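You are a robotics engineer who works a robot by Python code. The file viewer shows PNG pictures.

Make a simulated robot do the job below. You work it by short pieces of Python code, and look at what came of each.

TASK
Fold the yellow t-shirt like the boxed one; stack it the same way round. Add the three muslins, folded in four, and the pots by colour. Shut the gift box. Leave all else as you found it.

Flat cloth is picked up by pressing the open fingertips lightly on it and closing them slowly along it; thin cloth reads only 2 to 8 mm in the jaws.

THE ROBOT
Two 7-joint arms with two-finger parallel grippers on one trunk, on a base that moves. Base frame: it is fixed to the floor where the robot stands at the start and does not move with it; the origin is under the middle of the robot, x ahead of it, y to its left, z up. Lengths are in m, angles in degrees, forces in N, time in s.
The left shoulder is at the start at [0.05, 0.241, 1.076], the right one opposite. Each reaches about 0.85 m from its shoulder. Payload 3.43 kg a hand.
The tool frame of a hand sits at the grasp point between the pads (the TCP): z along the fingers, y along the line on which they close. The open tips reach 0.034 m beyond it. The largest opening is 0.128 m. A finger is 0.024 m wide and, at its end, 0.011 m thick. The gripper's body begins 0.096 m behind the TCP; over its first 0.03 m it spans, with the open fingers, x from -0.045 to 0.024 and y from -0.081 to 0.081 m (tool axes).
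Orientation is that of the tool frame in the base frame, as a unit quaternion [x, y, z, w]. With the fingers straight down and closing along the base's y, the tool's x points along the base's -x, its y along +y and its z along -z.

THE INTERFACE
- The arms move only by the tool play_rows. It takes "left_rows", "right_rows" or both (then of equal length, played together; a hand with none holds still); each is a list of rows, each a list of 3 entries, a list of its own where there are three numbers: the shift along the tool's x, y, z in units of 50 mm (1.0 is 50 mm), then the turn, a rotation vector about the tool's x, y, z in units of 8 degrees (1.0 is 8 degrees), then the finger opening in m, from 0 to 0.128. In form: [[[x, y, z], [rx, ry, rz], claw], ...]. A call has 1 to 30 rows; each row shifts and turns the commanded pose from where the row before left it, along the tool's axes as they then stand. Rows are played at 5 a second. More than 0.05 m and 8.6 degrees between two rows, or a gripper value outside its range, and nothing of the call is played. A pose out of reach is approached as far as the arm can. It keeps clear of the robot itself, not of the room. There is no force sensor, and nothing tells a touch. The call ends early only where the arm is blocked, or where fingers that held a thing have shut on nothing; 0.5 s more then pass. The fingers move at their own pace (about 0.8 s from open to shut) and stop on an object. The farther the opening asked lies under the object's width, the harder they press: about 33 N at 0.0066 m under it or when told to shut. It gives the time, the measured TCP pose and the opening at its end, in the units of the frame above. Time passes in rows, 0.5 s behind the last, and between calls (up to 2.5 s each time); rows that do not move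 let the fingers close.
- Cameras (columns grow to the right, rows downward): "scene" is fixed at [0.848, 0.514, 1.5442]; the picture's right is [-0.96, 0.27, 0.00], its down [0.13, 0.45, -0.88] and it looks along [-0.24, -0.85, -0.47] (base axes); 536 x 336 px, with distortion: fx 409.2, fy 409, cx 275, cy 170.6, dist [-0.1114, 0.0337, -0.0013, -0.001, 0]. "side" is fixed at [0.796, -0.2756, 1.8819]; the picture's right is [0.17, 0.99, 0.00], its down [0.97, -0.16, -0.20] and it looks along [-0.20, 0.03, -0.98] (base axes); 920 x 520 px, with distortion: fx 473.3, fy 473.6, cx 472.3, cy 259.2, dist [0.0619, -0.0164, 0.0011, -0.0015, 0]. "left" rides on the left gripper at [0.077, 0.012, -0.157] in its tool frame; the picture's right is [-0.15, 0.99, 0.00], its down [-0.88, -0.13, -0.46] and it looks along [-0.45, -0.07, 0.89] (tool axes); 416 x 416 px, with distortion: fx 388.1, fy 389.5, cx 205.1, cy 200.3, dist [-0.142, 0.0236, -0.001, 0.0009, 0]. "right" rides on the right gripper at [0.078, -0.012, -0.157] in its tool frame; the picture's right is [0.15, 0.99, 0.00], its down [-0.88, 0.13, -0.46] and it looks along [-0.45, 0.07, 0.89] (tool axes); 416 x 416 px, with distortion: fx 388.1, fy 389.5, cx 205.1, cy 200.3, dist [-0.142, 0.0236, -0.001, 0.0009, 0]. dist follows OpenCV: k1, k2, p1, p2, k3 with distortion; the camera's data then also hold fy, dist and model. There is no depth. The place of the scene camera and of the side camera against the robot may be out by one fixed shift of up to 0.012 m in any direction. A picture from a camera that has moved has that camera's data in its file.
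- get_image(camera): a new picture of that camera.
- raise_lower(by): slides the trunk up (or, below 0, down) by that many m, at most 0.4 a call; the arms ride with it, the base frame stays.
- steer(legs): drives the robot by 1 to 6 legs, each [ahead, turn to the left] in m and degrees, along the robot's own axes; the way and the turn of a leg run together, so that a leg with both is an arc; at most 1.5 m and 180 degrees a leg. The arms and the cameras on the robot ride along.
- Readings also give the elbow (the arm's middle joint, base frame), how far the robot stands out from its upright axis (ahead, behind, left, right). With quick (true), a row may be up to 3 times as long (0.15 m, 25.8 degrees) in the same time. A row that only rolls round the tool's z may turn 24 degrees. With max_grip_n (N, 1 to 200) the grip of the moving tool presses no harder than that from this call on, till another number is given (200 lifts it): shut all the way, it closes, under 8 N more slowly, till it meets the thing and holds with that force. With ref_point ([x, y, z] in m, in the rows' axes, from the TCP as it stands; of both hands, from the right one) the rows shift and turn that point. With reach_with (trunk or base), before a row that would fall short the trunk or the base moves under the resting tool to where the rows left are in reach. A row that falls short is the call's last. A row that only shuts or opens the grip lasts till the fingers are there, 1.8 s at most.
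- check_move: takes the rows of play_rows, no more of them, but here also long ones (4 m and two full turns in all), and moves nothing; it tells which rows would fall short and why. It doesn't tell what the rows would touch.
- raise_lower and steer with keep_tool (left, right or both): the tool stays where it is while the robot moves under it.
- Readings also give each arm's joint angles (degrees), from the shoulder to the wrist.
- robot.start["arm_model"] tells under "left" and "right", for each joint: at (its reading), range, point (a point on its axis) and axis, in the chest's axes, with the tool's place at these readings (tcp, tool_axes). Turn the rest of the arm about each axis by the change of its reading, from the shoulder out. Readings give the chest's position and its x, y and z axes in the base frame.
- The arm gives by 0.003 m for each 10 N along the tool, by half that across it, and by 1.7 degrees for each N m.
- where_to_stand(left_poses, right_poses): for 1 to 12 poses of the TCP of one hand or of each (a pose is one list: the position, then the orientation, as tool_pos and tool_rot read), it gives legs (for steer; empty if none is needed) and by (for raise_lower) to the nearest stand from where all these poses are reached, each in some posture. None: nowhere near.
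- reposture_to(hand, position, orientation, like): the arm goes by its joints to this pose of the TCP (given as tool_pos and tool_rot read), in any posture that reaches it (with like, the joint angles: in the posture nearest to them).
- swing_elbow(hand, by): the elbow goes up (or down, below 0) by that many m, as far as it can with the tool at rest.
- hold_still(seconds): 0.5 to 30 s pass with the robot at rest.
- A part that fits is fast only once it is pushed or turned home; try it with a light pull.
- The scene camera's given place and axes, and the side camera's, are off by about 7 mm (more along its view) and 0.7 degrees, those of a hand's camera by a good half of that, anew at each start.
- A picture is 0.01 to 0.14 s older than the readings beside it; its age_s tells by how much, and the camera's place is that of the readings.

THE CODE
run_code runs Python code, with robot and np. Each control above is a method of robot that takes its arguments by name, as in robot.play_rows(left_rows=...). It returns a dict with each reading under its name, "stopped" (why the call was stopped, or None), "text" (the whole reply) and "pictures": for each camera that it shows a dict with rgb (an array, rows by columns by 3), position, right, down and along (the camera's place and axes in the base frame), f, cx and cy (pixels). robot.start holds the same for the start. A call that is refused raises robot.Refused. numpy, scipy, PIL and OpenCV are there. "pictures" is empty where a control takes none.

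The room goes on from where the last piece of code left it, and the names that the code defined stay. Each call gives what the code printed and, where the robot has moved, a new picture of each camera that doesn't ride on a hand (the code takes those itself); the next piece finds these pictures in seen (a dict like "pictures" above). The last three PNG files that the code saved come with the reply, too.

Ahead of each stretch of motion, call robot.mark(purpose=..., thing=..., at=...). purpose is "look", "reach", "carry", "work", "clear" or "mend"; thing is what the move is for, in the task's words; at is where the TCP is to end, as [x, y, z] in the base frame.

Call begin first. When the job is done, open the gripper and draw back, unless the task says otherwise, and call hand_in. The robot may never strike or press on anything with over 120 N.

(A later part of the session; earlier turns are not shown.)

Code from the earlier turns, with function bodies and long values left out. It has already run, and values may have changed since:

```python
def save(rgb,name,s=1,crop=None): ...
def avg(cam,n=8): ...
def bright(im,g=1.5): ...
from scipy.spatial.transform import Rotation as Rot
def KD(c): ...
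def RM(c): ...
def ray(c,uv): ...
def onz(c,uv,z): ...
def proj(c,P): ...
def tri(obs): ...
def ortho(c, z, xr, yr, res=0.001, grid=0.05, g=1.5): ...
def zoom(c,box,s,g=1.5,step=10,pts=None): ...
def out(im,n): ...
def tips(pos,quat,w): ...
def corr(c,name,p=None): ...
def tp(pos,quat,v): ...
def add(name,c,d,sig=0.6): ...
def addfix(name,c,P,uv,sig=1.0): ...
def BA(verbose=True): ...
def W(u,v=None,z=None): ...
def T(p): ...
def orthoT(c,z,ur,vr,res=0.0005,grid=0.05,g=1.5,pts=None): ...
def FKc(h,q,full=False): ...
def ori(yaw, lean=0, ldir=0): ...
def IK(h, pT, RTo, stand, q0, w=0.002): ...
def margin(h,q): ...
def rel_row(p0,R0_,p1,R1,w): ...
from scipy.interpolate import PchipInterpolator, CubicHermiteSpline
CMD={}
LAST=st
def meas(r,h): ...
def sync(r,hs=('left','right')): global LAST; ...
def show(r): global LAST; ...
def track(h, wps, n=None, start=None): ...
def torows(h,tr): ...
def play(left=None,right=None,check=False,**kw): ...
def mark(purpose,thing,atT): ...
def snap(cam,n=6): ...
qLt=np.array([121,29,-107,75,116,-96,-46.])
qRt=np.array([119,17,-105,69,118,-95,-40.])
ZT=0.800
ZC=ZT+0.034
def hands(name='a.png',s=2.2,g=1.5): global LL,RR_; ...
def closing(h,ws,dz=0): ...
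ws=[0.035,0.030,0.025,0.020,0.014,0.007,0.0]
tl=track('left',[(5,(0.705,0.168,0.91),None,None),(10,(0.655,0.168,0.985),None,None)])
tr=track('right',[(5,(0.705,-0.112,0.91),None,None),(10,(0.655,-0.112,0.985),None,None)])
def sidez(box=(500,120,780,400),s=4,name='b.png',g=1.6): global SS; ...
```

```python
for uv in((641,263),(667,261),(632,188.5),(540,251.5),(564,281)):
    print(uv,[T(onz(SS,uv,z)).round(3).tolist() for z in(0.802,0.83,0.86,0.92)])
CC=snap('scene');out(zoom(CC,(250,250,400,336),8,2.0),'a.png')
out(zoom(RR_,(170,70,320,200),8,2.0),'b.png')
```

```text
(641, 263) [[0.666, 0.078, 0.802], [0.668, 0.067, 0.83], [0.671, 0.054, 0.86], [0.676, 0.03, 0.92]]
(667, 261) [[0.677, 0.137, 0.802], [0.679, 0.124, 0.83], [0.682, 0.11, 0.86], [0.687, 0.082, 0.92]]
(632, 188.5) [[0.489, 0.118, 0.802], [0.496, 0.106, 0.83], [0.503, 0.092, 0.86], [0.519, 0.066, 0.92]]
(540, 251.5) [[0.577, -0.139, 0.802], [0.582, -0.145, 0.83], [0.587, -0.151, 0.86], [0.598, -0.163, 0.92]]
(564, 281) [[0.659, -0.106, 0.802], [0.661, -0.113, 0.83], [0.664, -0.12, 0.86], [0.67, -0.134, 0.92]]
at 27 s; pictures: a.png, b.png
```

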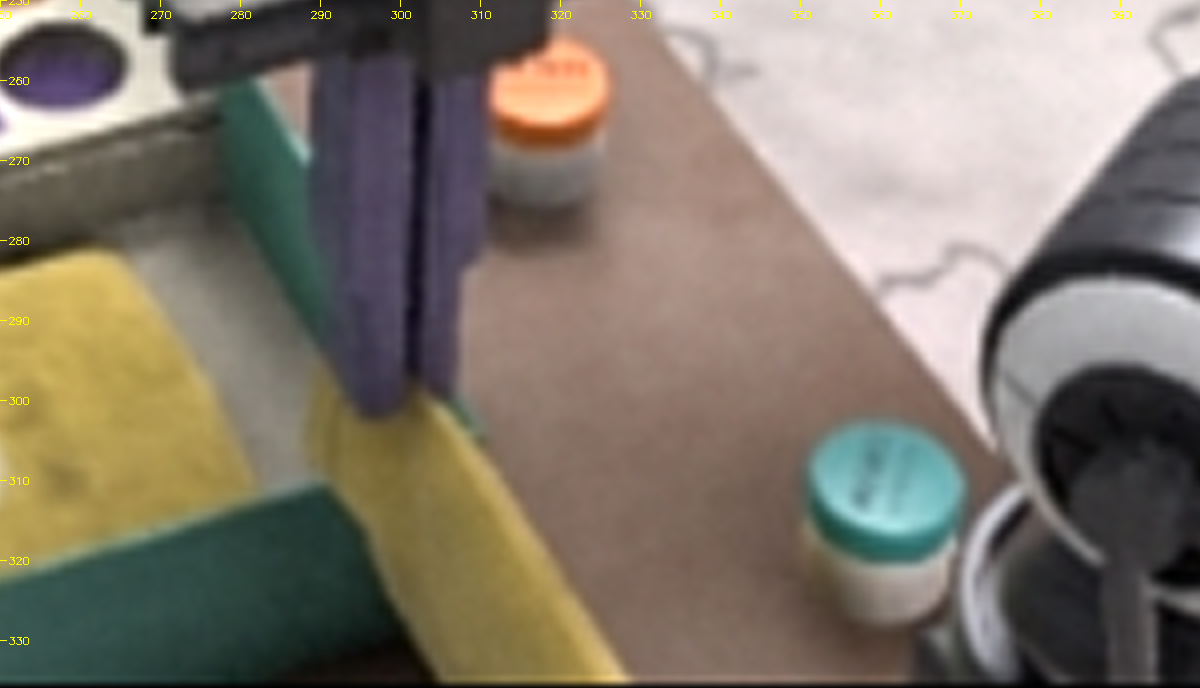

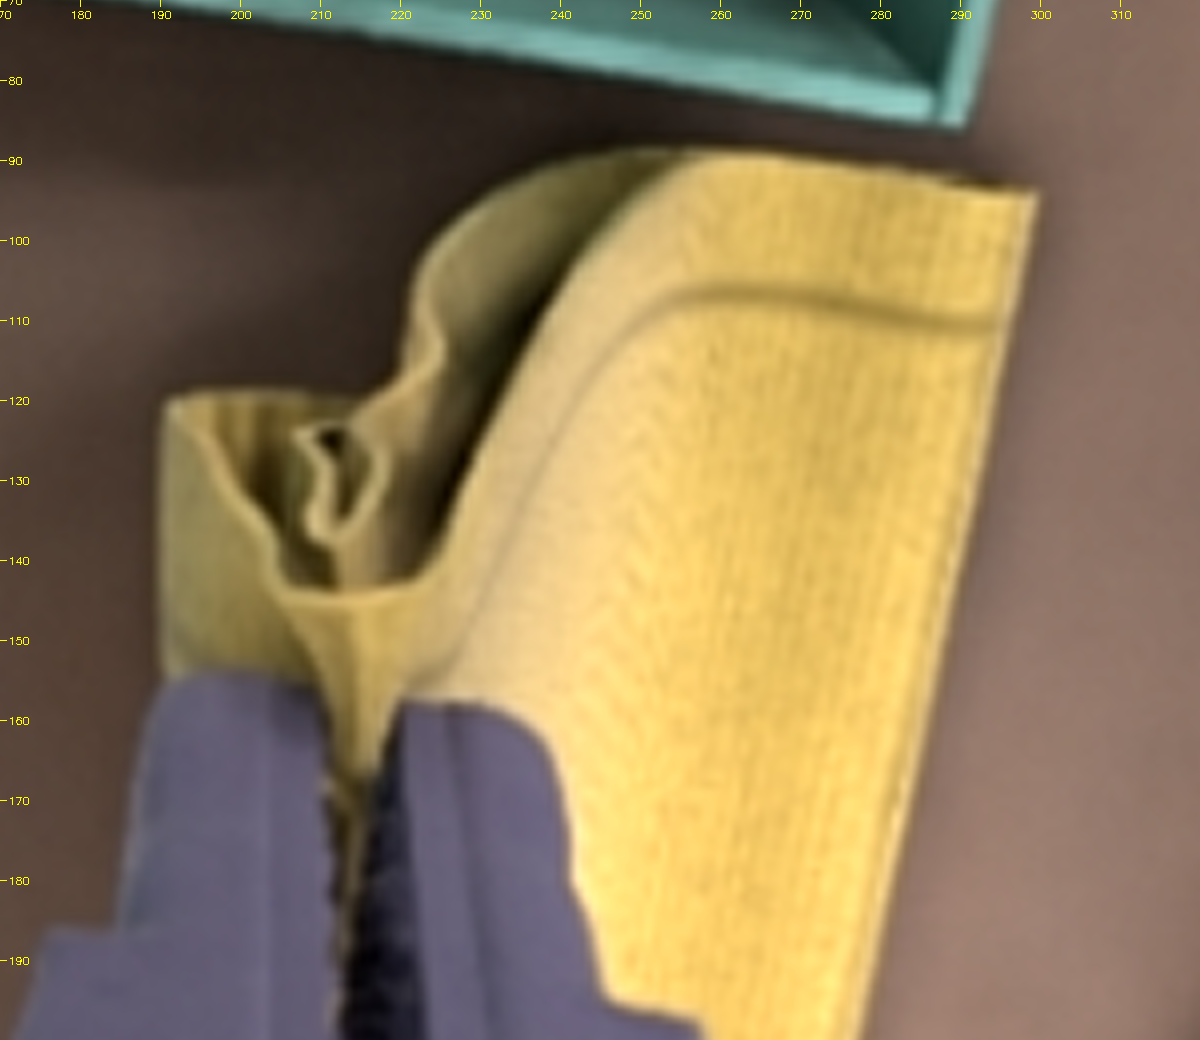

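```python
def tipw(row,u,v,h,R_,w=None): return (row,np.array([u,v,ZT+h])-R_.apply([0,0,0.034]),R_,w)
def lay(v,yaw):
    return [tipw(3,0.628,v,0.136,ori(yaw,3,0)),tipw(7,0.683,v,0.072,ori(yaw,12,0)),tipw(9,0.705,v,0.040,ori(yaw,14,0)),tipw(13,0.760,v,0.020,ori(yaw,14,0)),tipw(16,0.782,v,0.010,ori(yaw,14,0))]
tl=track('left',lay(0.169,90));tr=track('right',lay(-0.110,-90))
r=play(tl,tr,check=True)
sd=(0.227,-0.012,0,1.076)
print(IK('left',tl[-1][0],tl[-1][1],sd,qLt),IK('right',tr[-1][0],tr[-1][1],sd,qRt))
```

```text
left rows 16 max step 0.55 max turn 0.32
right rows 16 max step 0.55 max turn 0.32
every row is in reach
(array([  96.8334,   16.4919, -108.228 ,   48.0607,  112.7156,  -94.6926,  -60.6985]), np.float64(1.7324537204799168e-05), array([0.5783, 0.2989, 1.1058])) (array([  95.0824,    4.4345, -106.2858,   39.2637,  113.2505,  -95.7278,  -56.7321]), np.float64(2.9073681741409664e-05), array([ 0.5868, -0.258 ,  1.0979]))
at 27 s; pictures: scene, side
```

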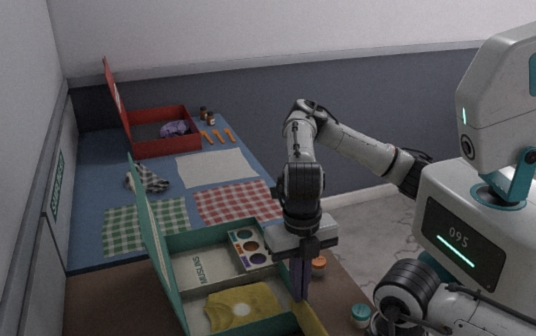

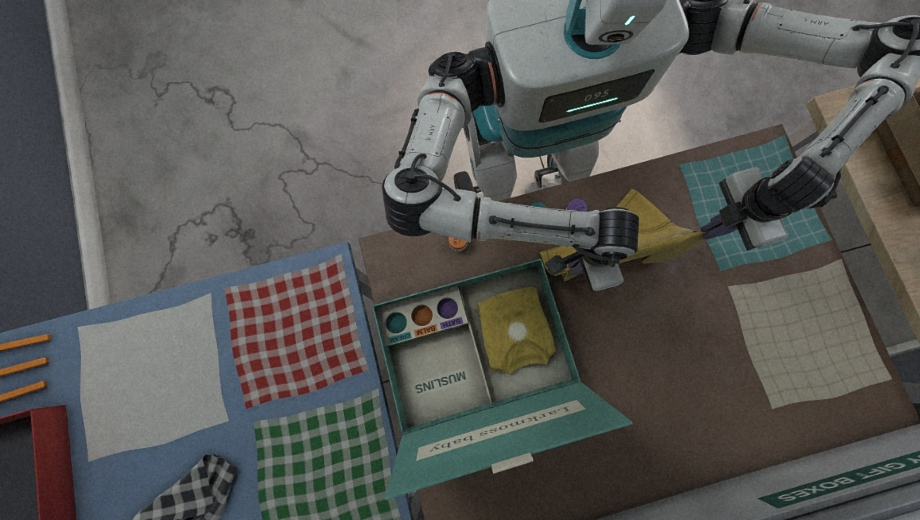

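```python
mark('work','yellow t-shirt',tl[-1][0])
r=play(tl,tr)
hands();sidez()
```

```text
t 30.1 stopped None base [0.2269, 0.012, 6.1] chest z 1.0765
  left [0.7906 0.1688 0.8433] err mm [ 0.3 -0.2  0.3] rot err [ 0.1 -0.  -0. ] w 0.0035 q [  97   16 -109   48  113  -95  -61]
  right [ 0.7904 -0.1095  0.8436] err mm [0.2 0.5 0.6] rot err [ 0.  -0.1  0.2] w 0.0035 q [  95    4 -106   38  113  -96  -57]
at 30 s; pictures: scene, side, a.png, b.png
```

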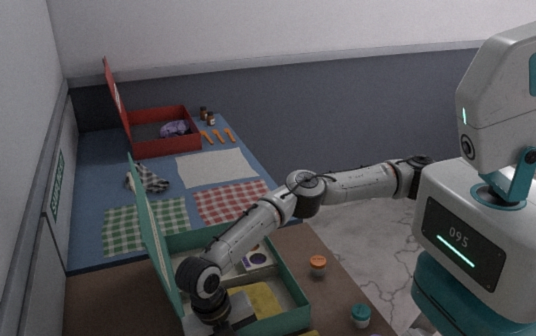

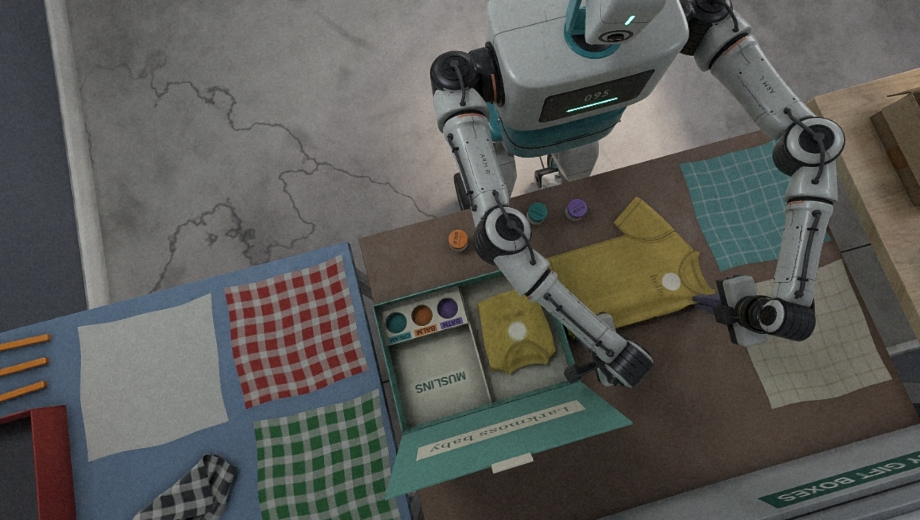

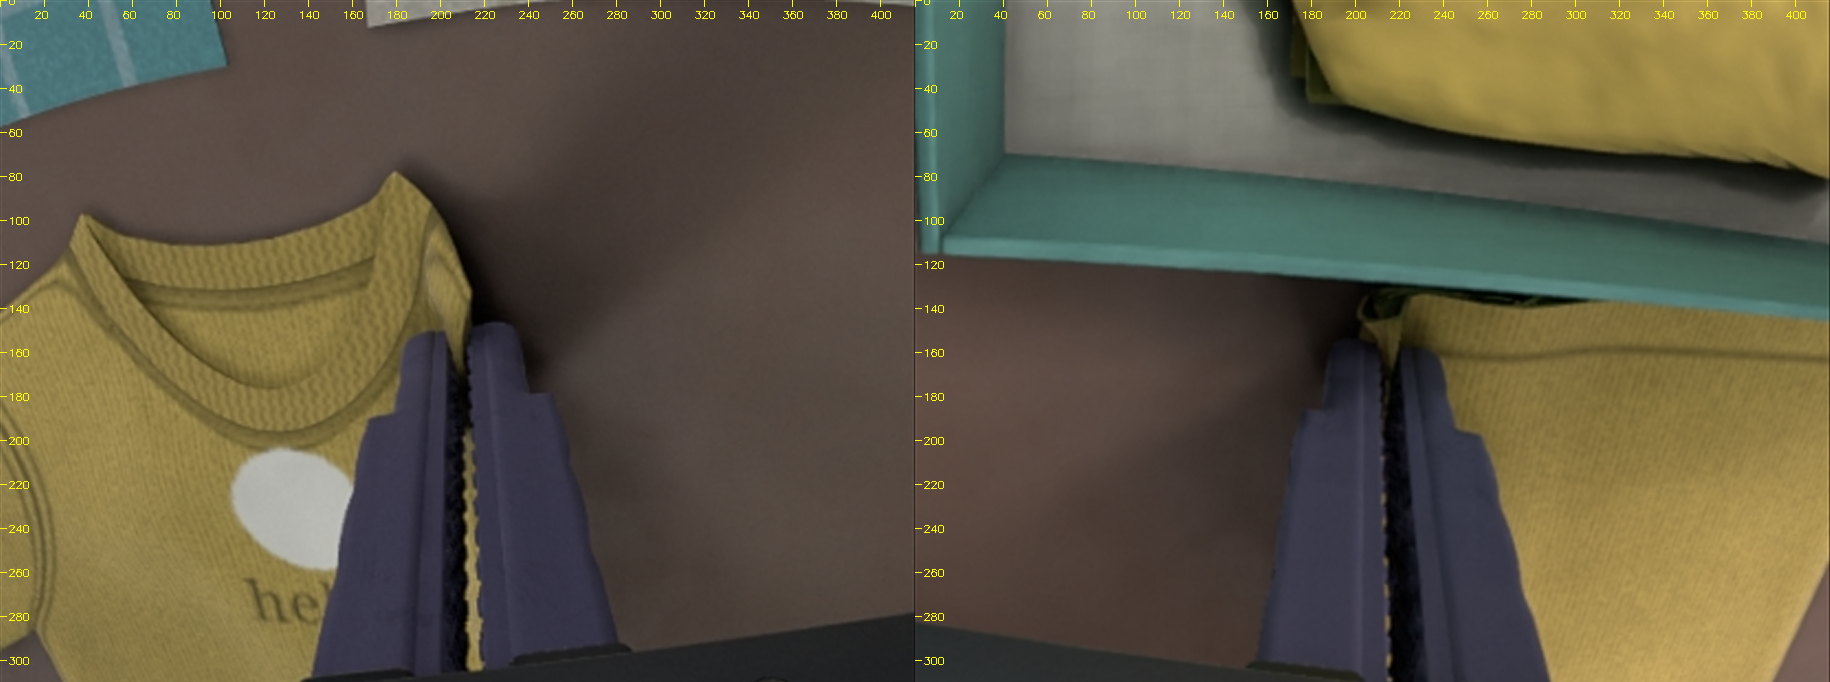

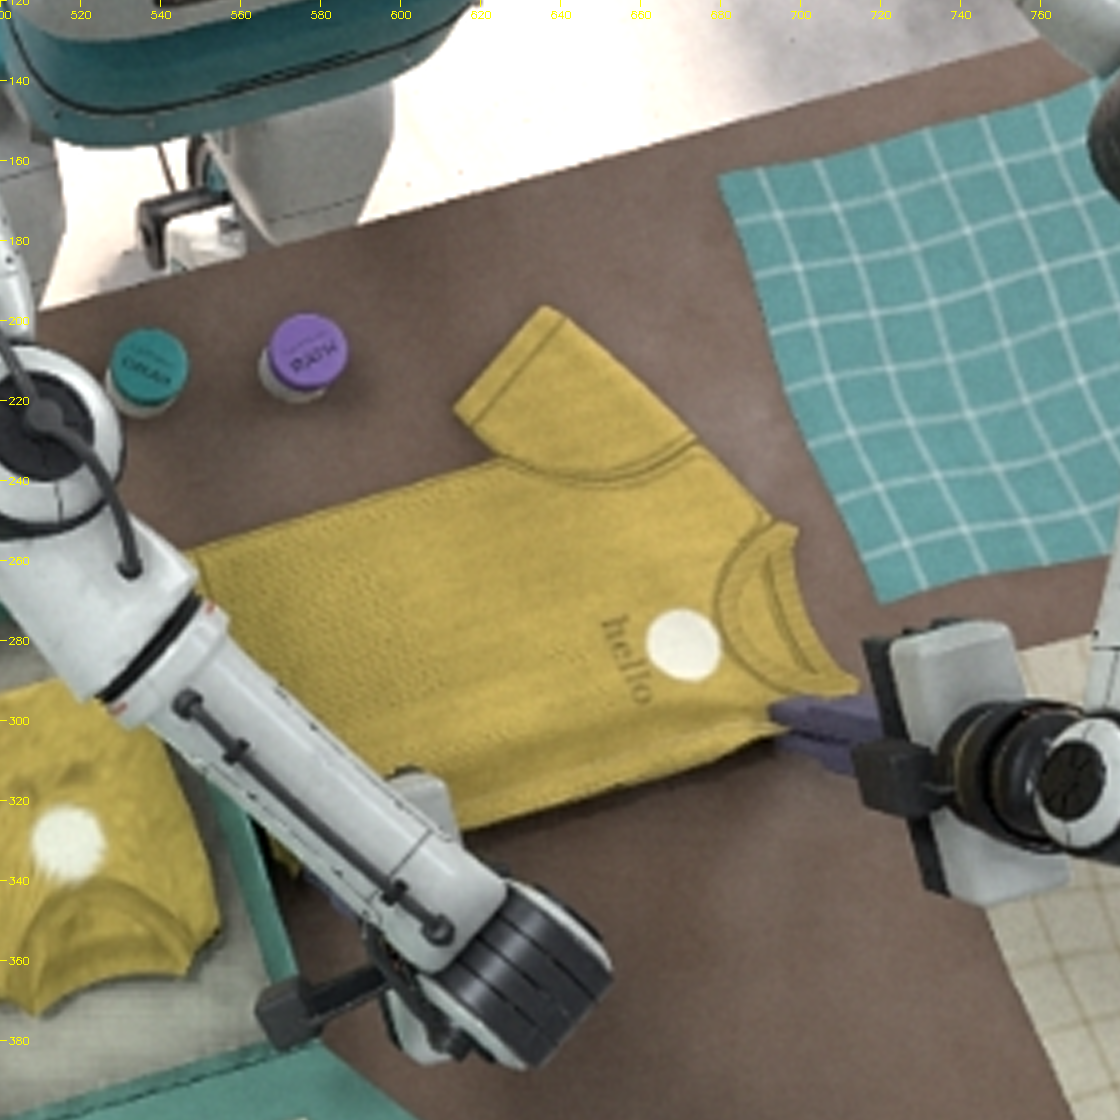

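```python
d=T(onz(SS,(670.6,281.2),0.805));print(d,T(onz(SS,(636.5,196.5),0.803)),T(onz(SS,(546,257),0.802)),T(onz(SS,(626,234.5),0.802)))
un=d[0]-0.073
mark('clear','yellow t-shirt',(0.79,0.168,0.89))
def rel(v,yaw): return [tipw(2,0.783,v,0.012,ori(yaw,14,0),0.032),tipw(6,0.785,v,0.055,ori(yaw,11,0),0.04)]
tl=track('left',rel(0.169,90)+[tipw(12,un,0.168,0.05,ori(90))]);tr=track('right',rel(-0.110,-90)+[tipw(12,un,-0.110,0.05,ori(-90))])
r=play(tl[:6],tr[:6]) if False else None
r=play(tl,tr)
hands();sidez()
out(orthoT(SS,0.804,(0.45,0.9),(-0.2,0.3)),'c.png')
```

```text
[0.7239 0.127  0.805 ] [0.5108 0.1215 0.803 ] [ 0.5937 -0.1292  0.802 ] [0.5922 0.0674 0.802 ]
t 37.9 stopped None base [0.2269, 0.012, 6.1] chest z 1.0759
  left [0.6516 0.1682 0.8845] err mm [0.7 0.2 0.5] rot err [-0.1 -0.2  0.1] w 0.0399 q [ 113   43 -110  110  104  -80  -26]
  right [ 0.6518 -0.1101  0.8845] err mm [ 0.9 -0.1  0.5] rot err [ 0.1 -0.4  0.1] w 0.0403 q [ 112   28 -108  105  106  -78  -18]
at 38 s; pictures: scene, side, a.png, b.png, c.png
```

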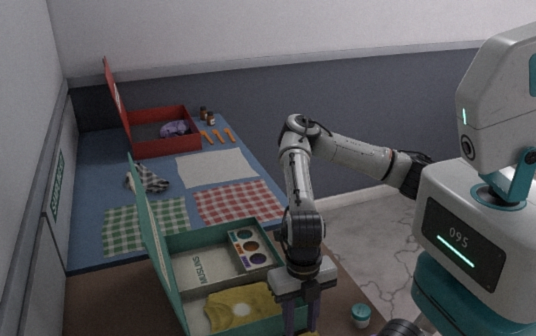

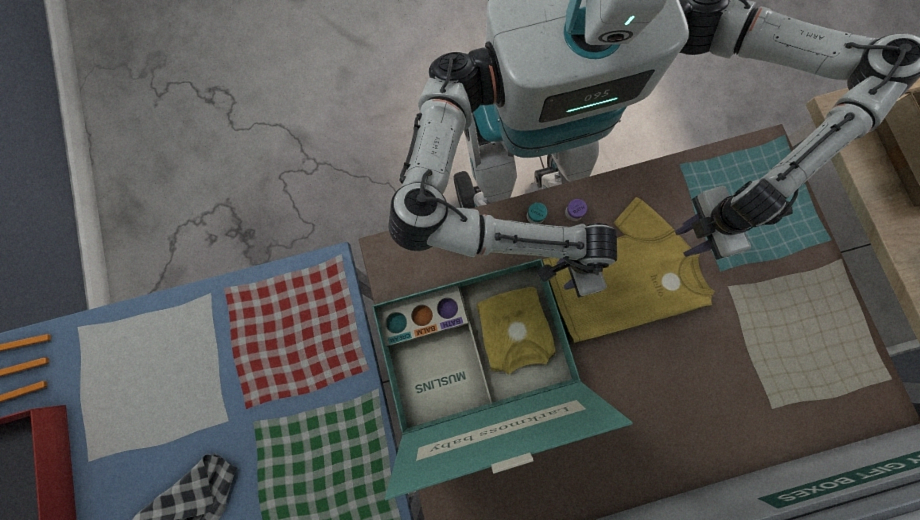

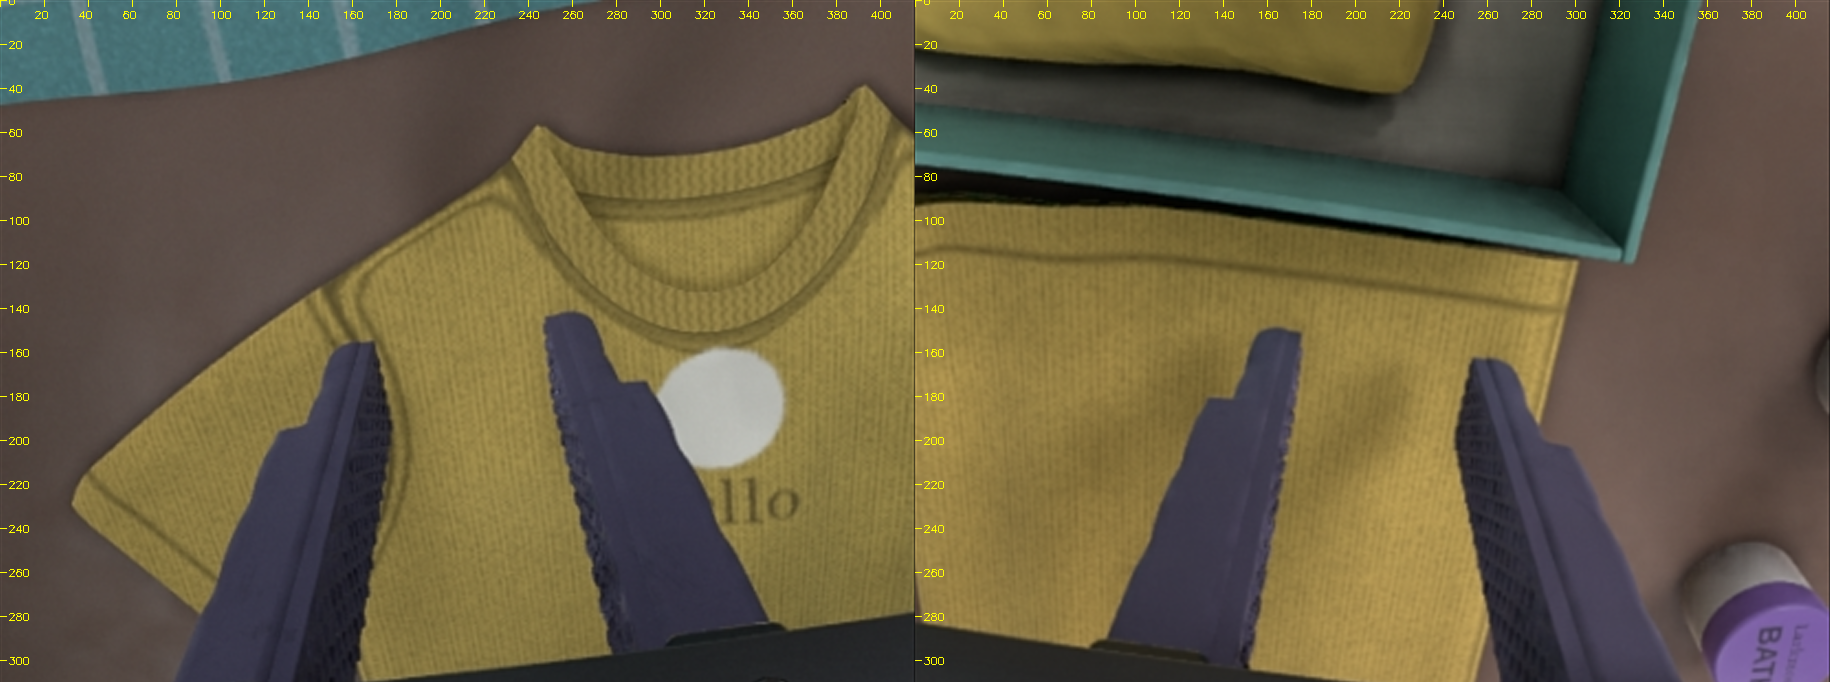

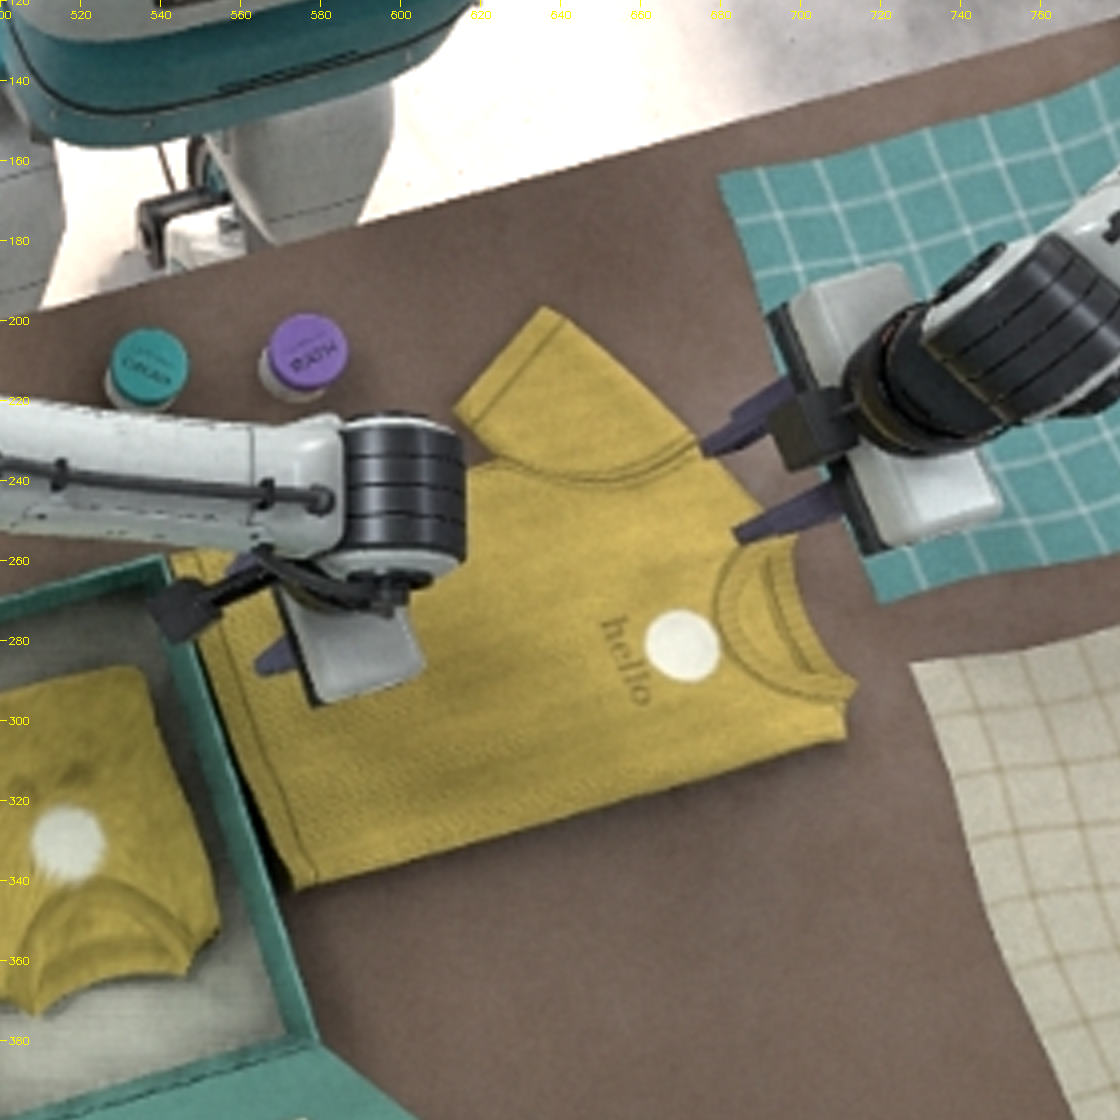

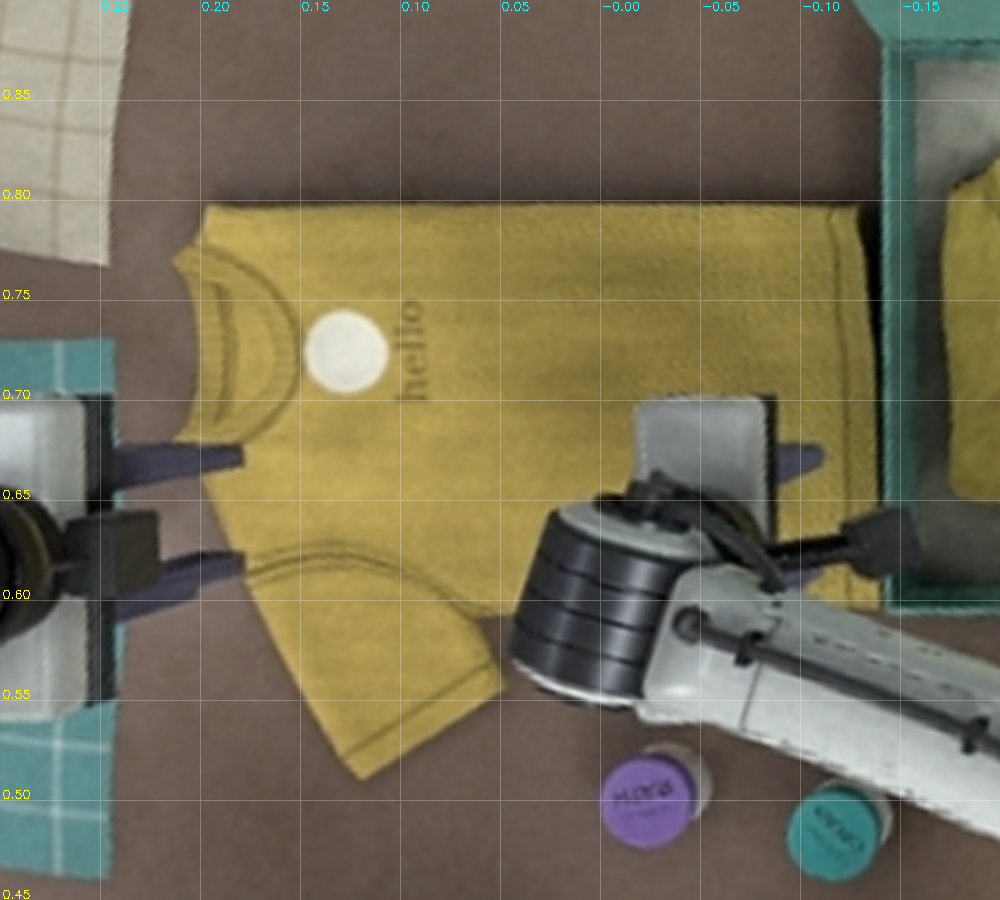

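```python
un=0.6505
mark('reach','yellow t-shirt',(un,0.168,ZC))
def pinch(h,u,v,R_,w0,zc,shift=(0,0),rows=4,pre=None):
    # descend, press, close slowly while shifting by `shift` (keeps one finger still)
    t=track(h,(pre or [])+[(rows,(u,v,zc),R_,w0)]);t.append(t[-1])
    ws=list(np.linspace(w0,0.014,max(3,int(round((w0-0.014)/0.0055))+1))[1:])+[0.007,0.0]
    for x in ws:
        f=min(1,(w0-x)/(w0-0.004));t.append((np.array([u+shift[0]*f,v+shift[1]*f,zc]),R_,x))
    t.append(t[-1]);return t
tl=pinch('left',un,0.168,ori(90),0.043,ZC-0.0005,(0.018,0));tr=pinch('right',un,-0.109,ori(-90),0.043,ZC-0.0005,(0.018,0))
r=play(tl,tr)
if min(r['left_gripper_width'],r['right_gripper_width'])>0.002:
    mark('work','yellow t-shirt',(0.795,0.168,0.975))
    def up(v,yaw): return [tipw(5,0.722,v,0.072,ori(yaw,5,180)),tipw(11,0.803,v,0.140,ori(yaw,14,180))]
    r=play(track('left',up(0.168,90)),track('right',up(-0.109,-90)))
hands();sidez()
```

```text
t 40.6 stopped None base [0.2269, 0.012, 6.1] chest z 1.0772
  left [0.6686 0.1677 0.8363] err mm [ 0.1 -0.3  2.8] rot err [-0.1 -0.2  0.1] w 0.0042 q [ 107   41 -112  106   99  -76  -28]
  right [ 0.6681 -0.1082  0.8361] err mm [-0.4  0.8  2.6] rot err [-0.  -0.2  0.1] w 0.0053 q [ 106   26 -111  101  102  -74  -20]
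t 43.4 stopped None base [0.2269, 0.012, 6.1] chest z 1.0772
  left [0.7962 0.1676 0.9737] err mm [ 1.4 -0.4  0.7] rot err [ 0.4 -0.   0.2] w 0.0042 q [ 116   32 -106   83  101  -82  -41]
  right [ 0.7955 -0.1089  0.9734] err mm [0.7 0.1 0.4] rot err [-0.  -0.2  0. ] w 0.0032 q [ 115   20 -105   78  102  -81  -35]
at 44 s; pictures: scene, side, a.png, b.png
```

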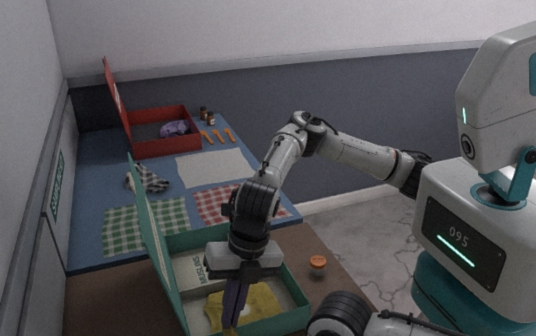

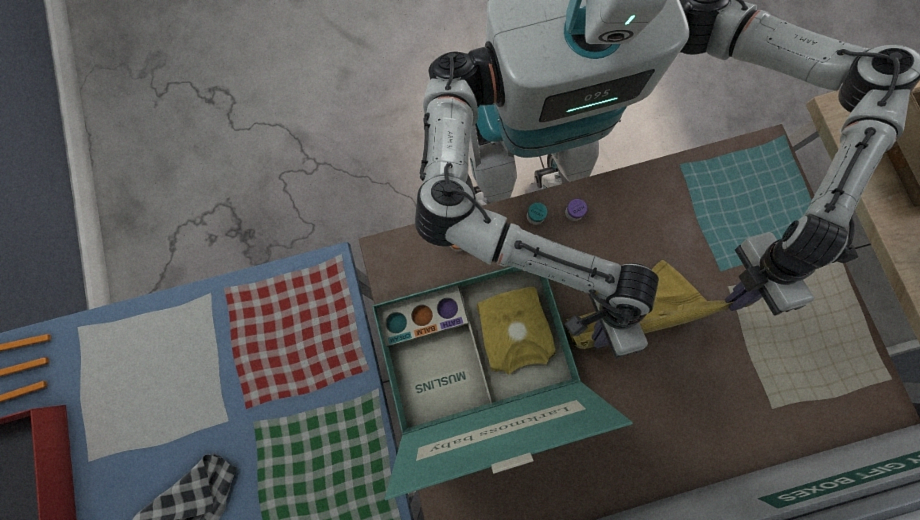

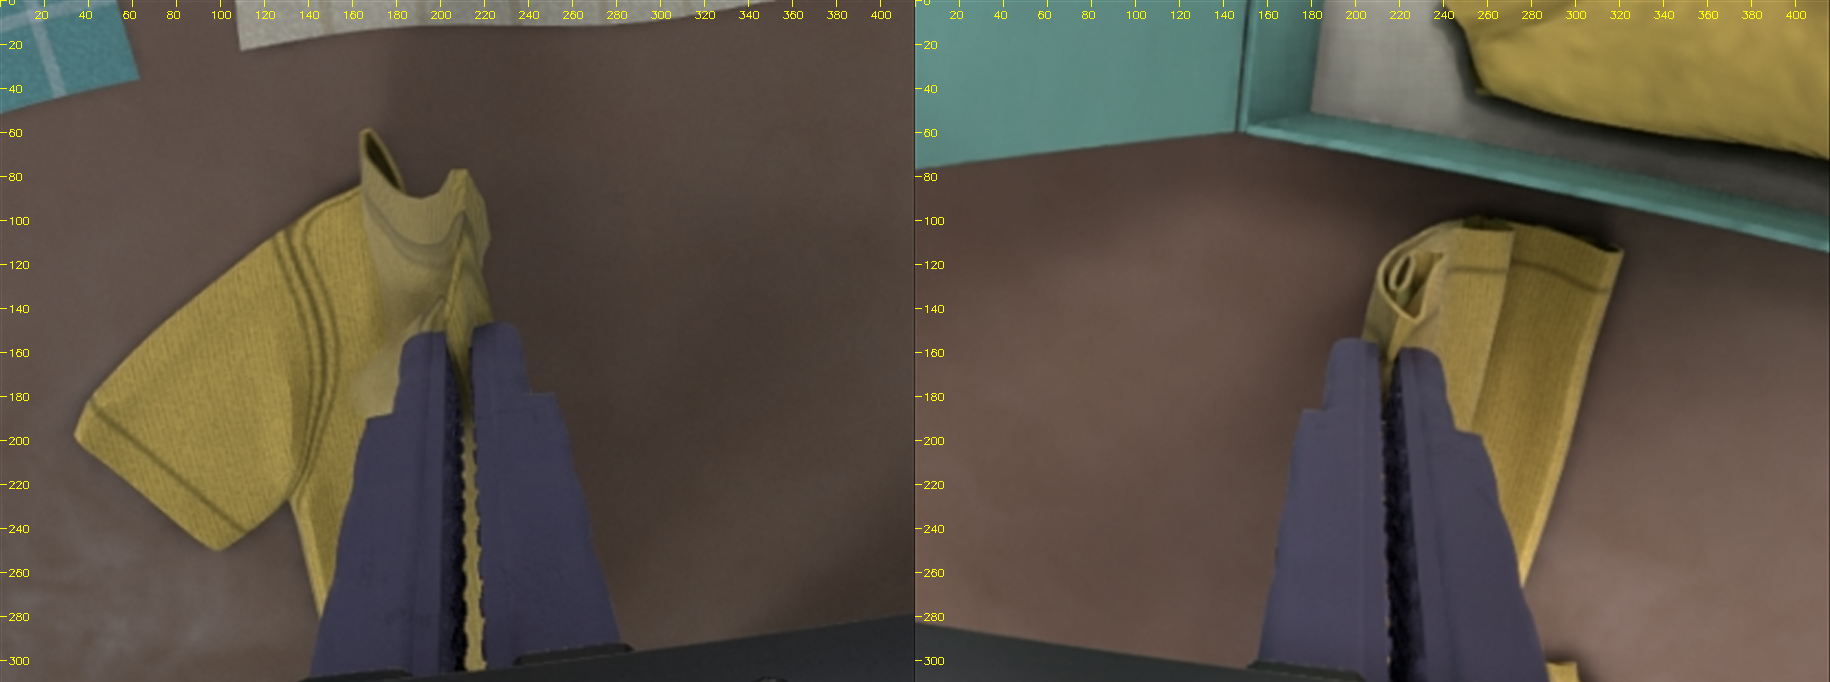

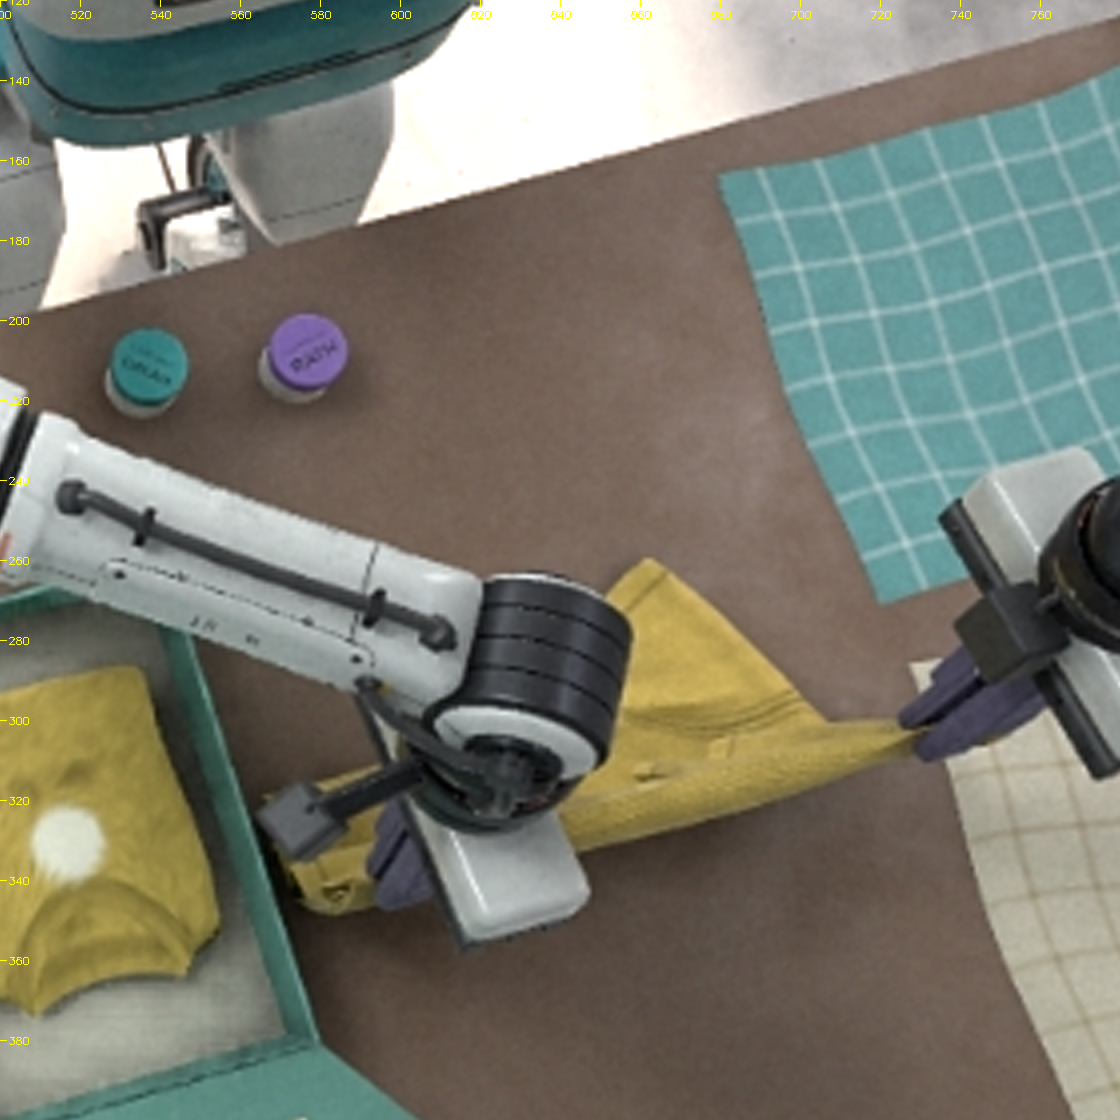

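```python
print(T(onz(SS,(662,260),0.803)),T(onz(SS,(680,306),0.815)),T(onz(SS,(662,313),0.82)))
def lay2(v,yaw):
    R_=ori(yaw,14,180)
    return [tipw(3,0.786,v,0.118,R_),tipw(6,0.752,v,0.074,R_),tipw(8,0.730,v,0.042,R_),tipw(12,0.679,v,0.021,R_),tipw(15,0.661,v,0.010,R_)]
tl=track('left',lay2(0.168,90));tr=track('right',lay2(-0.109,-90))
mark('work','yellow t-shirt',tl[-1][0])
r=play(tl,tr)
hands();sidez()
```

```text
[0.6721 0.1263 0.803 ] [0.7825 0.1227 0.815 ] [0.7866 0.0768 0.82  ]
t 47.6 stopped None base [0.2269, 0.012, 6.1] chest z 1.076
  left [0.6533 0.1678 0.8435] err mm [ 0.6 -0.2  0.5] rot err [ 0.1 -0.  -0.1] w 0.0042 q [ 111   46 -115  123   83  -71  -13]
  right [ 0.6535 -0.1091  0.8428] err mm [ 0.8 -0.1 -0.2] rot err [0.2 0.2 0.1] w 0.0032 q [ 111   29 -114  117   86  -69   -2]
at 48 s; pictures: scene, side, a.png, b.png
```

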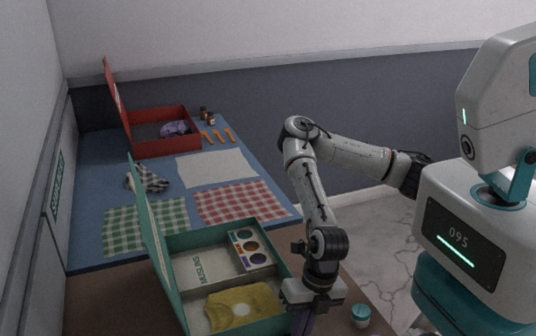

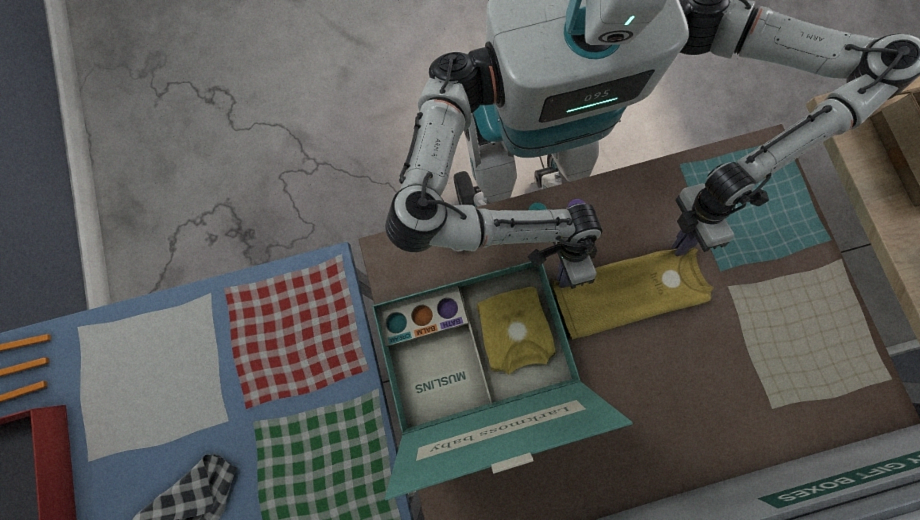

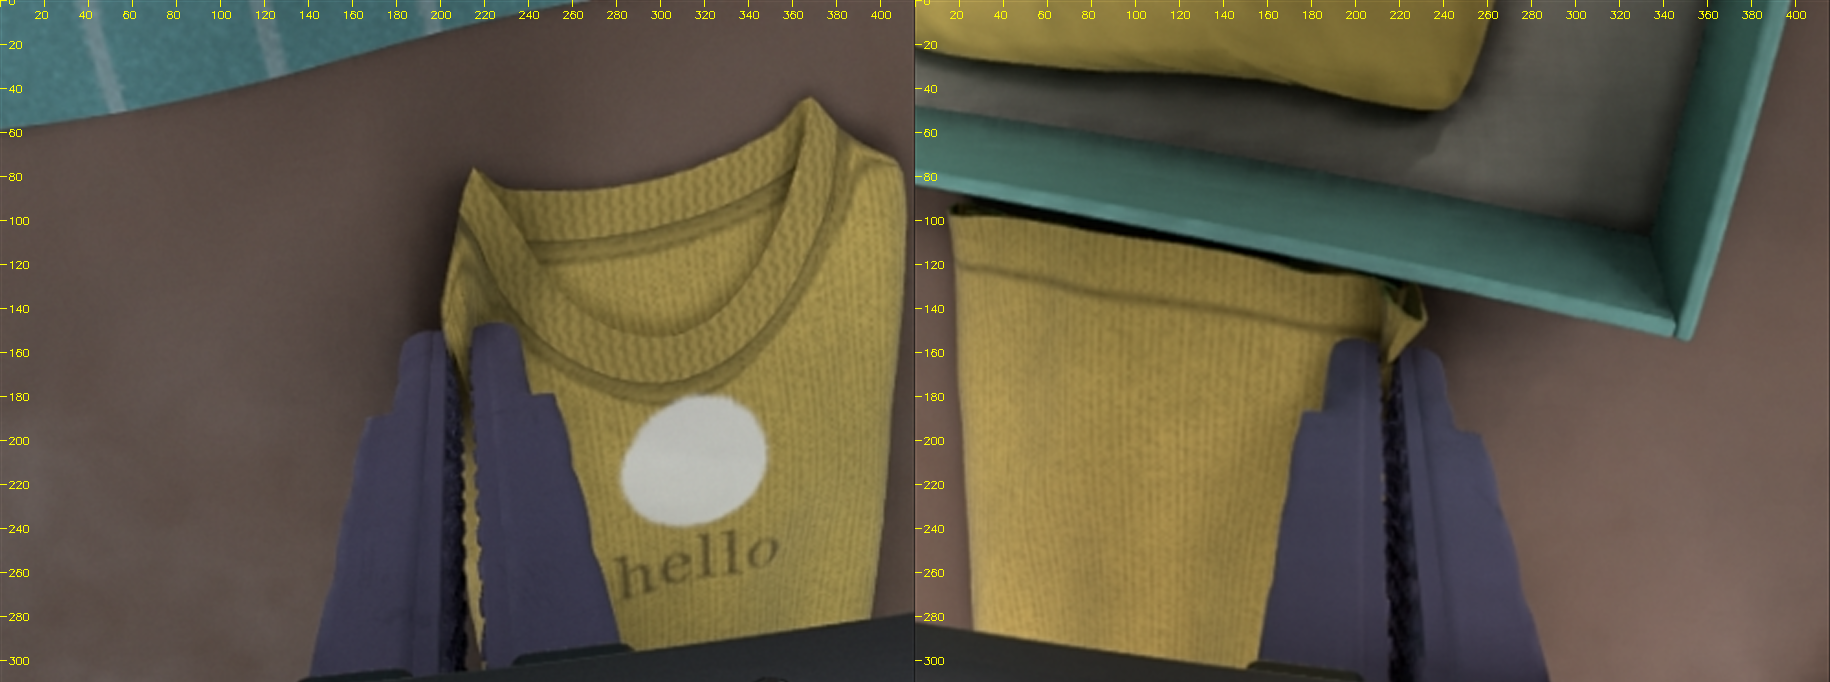

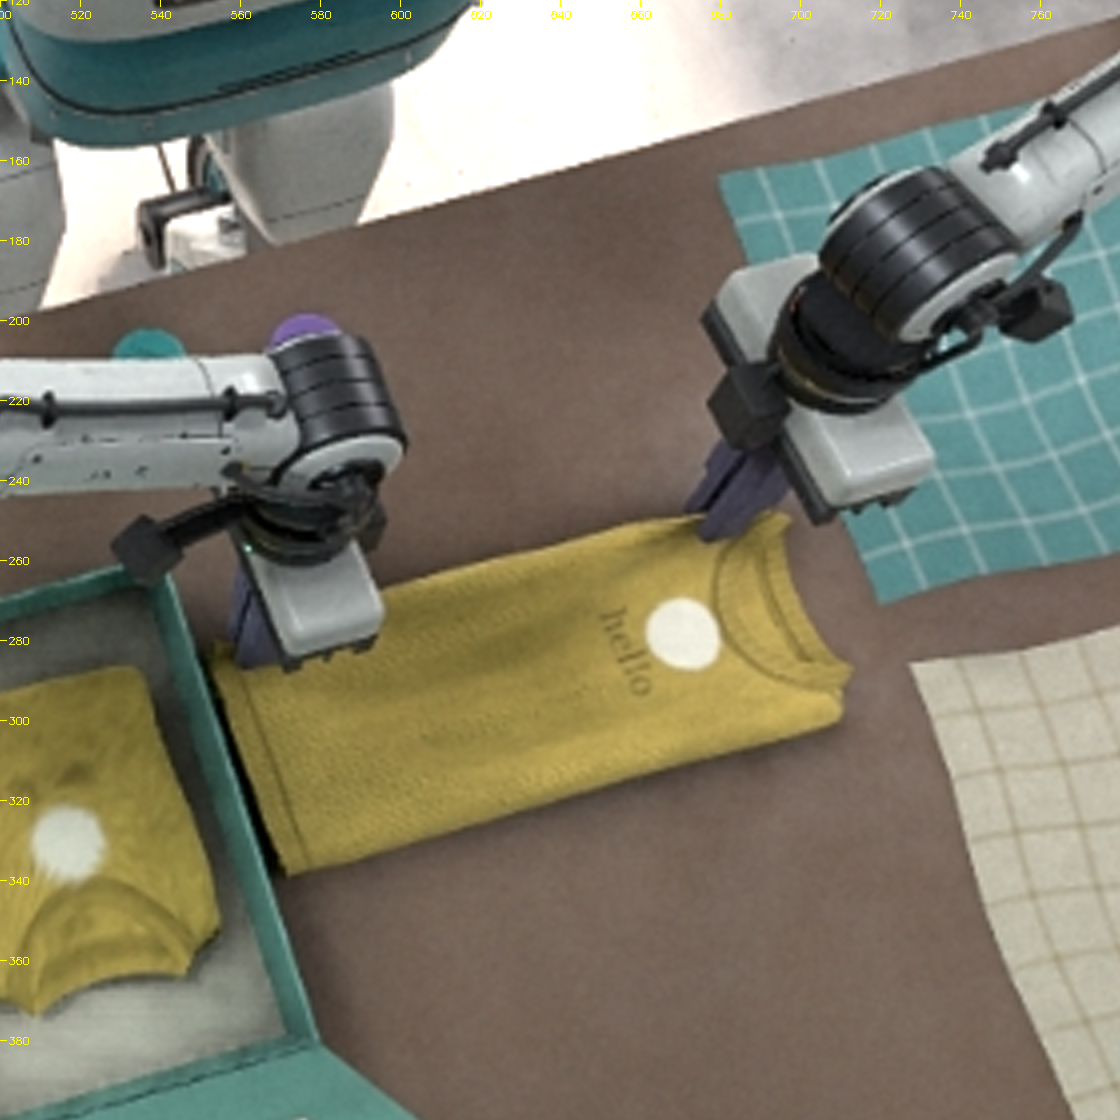

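```python
out(orthoT(SS,0.806,(0.55,0.9),(-0.2,0.3)),'c.png')
def pairpose(x):
    cu,cv,h,phi,sep,lL,lR,pit,w=x
    d=np.array([np.cos(np.radians(phi)),np.sin(np.radians(phi)),0]);o={}
    dd=np.radians(phi+90);Rp=Rot.from_rotvec(np.array([-np.sin(dd),np.cos(dd),0])*np.radians(pit))
    for hh,sg,lam in(('left',1,lL),('right',-1,lR)):
        yw=phi if sg>0 else phi-180
        R_=Rp*ori(yw,lam,yw);tip=np.array([cu,cv,ZT+h])+sg*d*sep/2
        o[hh]=(tip-R_.apply([0,0,0.034]),R_,float(w))
    return o
def pairtrack(x0,wps):
    ts=np.array([0]+[w[0] for w in wps],float);Y=np.array([x0]+[w[1] for w in wps],float)
    D=PchipInterpolator(ts,Y).derivative()(ts);D[0]=0;D[-1]=0;sp=CubicHermiteSpline(ts,Y,D);L_=[];R_=[]
    for k in range(1,int(ts[-1])+1):
        y=sp(k);y[8]=np.interp(k,ts,Y[:,8]);o=pairpose(y);L_.append(o['left']);R_.append(o['right'])
    return L_,R_
def stand():
    b=LAST['robot x, y, heading'];p=T([b[0],b[1],0]);return (p[0],p[1],b[2]-6.2,LAST['chest position'][2])
def iktest(x,sd):
    o=pairpose(x)
    for h in o:
        q=IK(h,o[h][0],o[h][1],sd,np.array(LAST[h+'_joint angles']),0.001);print('  ',h,q[0].round(0),round(q[1],4),'m',round(margin(h,q[0])),q[2].round(2))
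print(stand())
for x in([0.718,0.034,0.0,180,0.102,13,3,0,0.05],[0.718,0.034,0.25,180,0.102,13,3,0,0.05],[0.68,0.0,0.25,170,0.102,10,6,0,0.05]):
    print(x);iktest(x,stand())
for hd in(-15,-25):
  for x in([0.80,-0.248,0.25,90,0.102,8,8,20,0],[0.80,-0.248,0.18,90,0.102,8,8,20,0],[0.665,-0.248,0.03,90,0.102,8,8,14,0]):
    print(hd,x);iktest(x,(0.227,-0.012,hd,1.076))
```

```text
(np.float64(0.22686884599379062), np.float64(-0.0125752422420288), -0.10000000000000053, 1.076)
[0.718, 0.034, 0.0, 180, 0.102, 13, 3, 0, 0.05]
   left [  99.   22. -102.  110.   82.  -78.   89.] 0.0 m 34 [0.57 0.33 1.12]
   right [  92.   -9.  -97.   43.   99.  -89. -129.] 0.0 m 14 [ 0.58 -0.19  1.08]
[0.718, 0.034, 0.25, 180, 0.102, 13, 3, 0, 0.05]
   left [ 133.   19. -100.   93.  118.  -90.   71.] 0.0 m 25 [0.5  0.31 1.28]
   right [ 116.  -23.  -96.    9.  112. -112. -145.] 0.0134 m 0 [ 0.53 -0.12  1.2 ]
[0.68, 0.0, 0.25, 170, 0.102, 10, 6, 0, 0.05]
   left [133.  18. -96.  95. 122. -90.  66.] 0.0 m 25 [0.5  0.3  1.28]
   right [ 122.   -6. -105.   38.  129. -108. -125.] 0.0001 m 7 [ 0.54 -0.2   1.23]
-15 [0.8, -0.248, 0.25, 90, 0.102, 8, 8, 20, 0]
   left [120.  -2. -97.  51. 103. -87. -23.] 0.0 m 21 [0.59 0.11 1.23]
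   right [117.  24. -95.  59. 108. -86. -69.] 0.0 m 29 [ 0.44 -0.43  1.21]
-15 [0.8, -0.248, 0.18, 90, 0.102, 8, 8, 20, 0]
   left [113.   2. -97.  62.  96. -82. -16.] 0.0 m 25 [0.61 0.12 1.2 ]
   right [109.  28. -93.  69. 102. -80. -65.] 0.0 m 35 [ 0.44 -0.45  1.17]
-15 [0.665, -0.248, 0.03, 90, 0.102, 8, 8, 14, 0]
   left [101.   5. -99.  92.  85. -77.  13.] 0.0 m 28 [0.64 0.14 1.13]
   right [ 96.  49. -95. 107.  90. -73. -47.] 0.0 m 37 [ 0.37 -0.53  1.1 ]
-25 [0.8, -0.248, 0.25, 90, 0.102, 8, 8, 20, 0]
   left [ 123.   13. -102.   67.  104.  -87.  -15.] 0.0 m 28 [0.63 0.12 1.24]
   right [114.   4. -91.  38. 108. -88. -79.] 0.0 m 27 [ 0.43 -0.37  1.2 ]
-25 [0.8, -0.248, 0.18, 90, 0.102, 8, 8, 20, 0]
   left [ 116.   17. -101.   76.   96.  -83.   -8.] 0.0 m 32 [0.65 0.13 1.21]
   right [107.  10. -90.  52. 103. -81. -74.] 0.0 m 33 [ 0.42 -0.41  1.16]
-25 [0.665, -0.248, 0.03, 90, 0.102, 8, 8, 14, 0]
   left [ 102.   18. -101.  103.   84.  -77.   20.] 0.0 m 38 [0.67 0.13 1.14]
   right [ 95.  33. -95.  96.  92. -72. -53.] 0.0 m 43 [ 0.35 -0.5   1.1 ]
at 48 s; pictures: c.png
```

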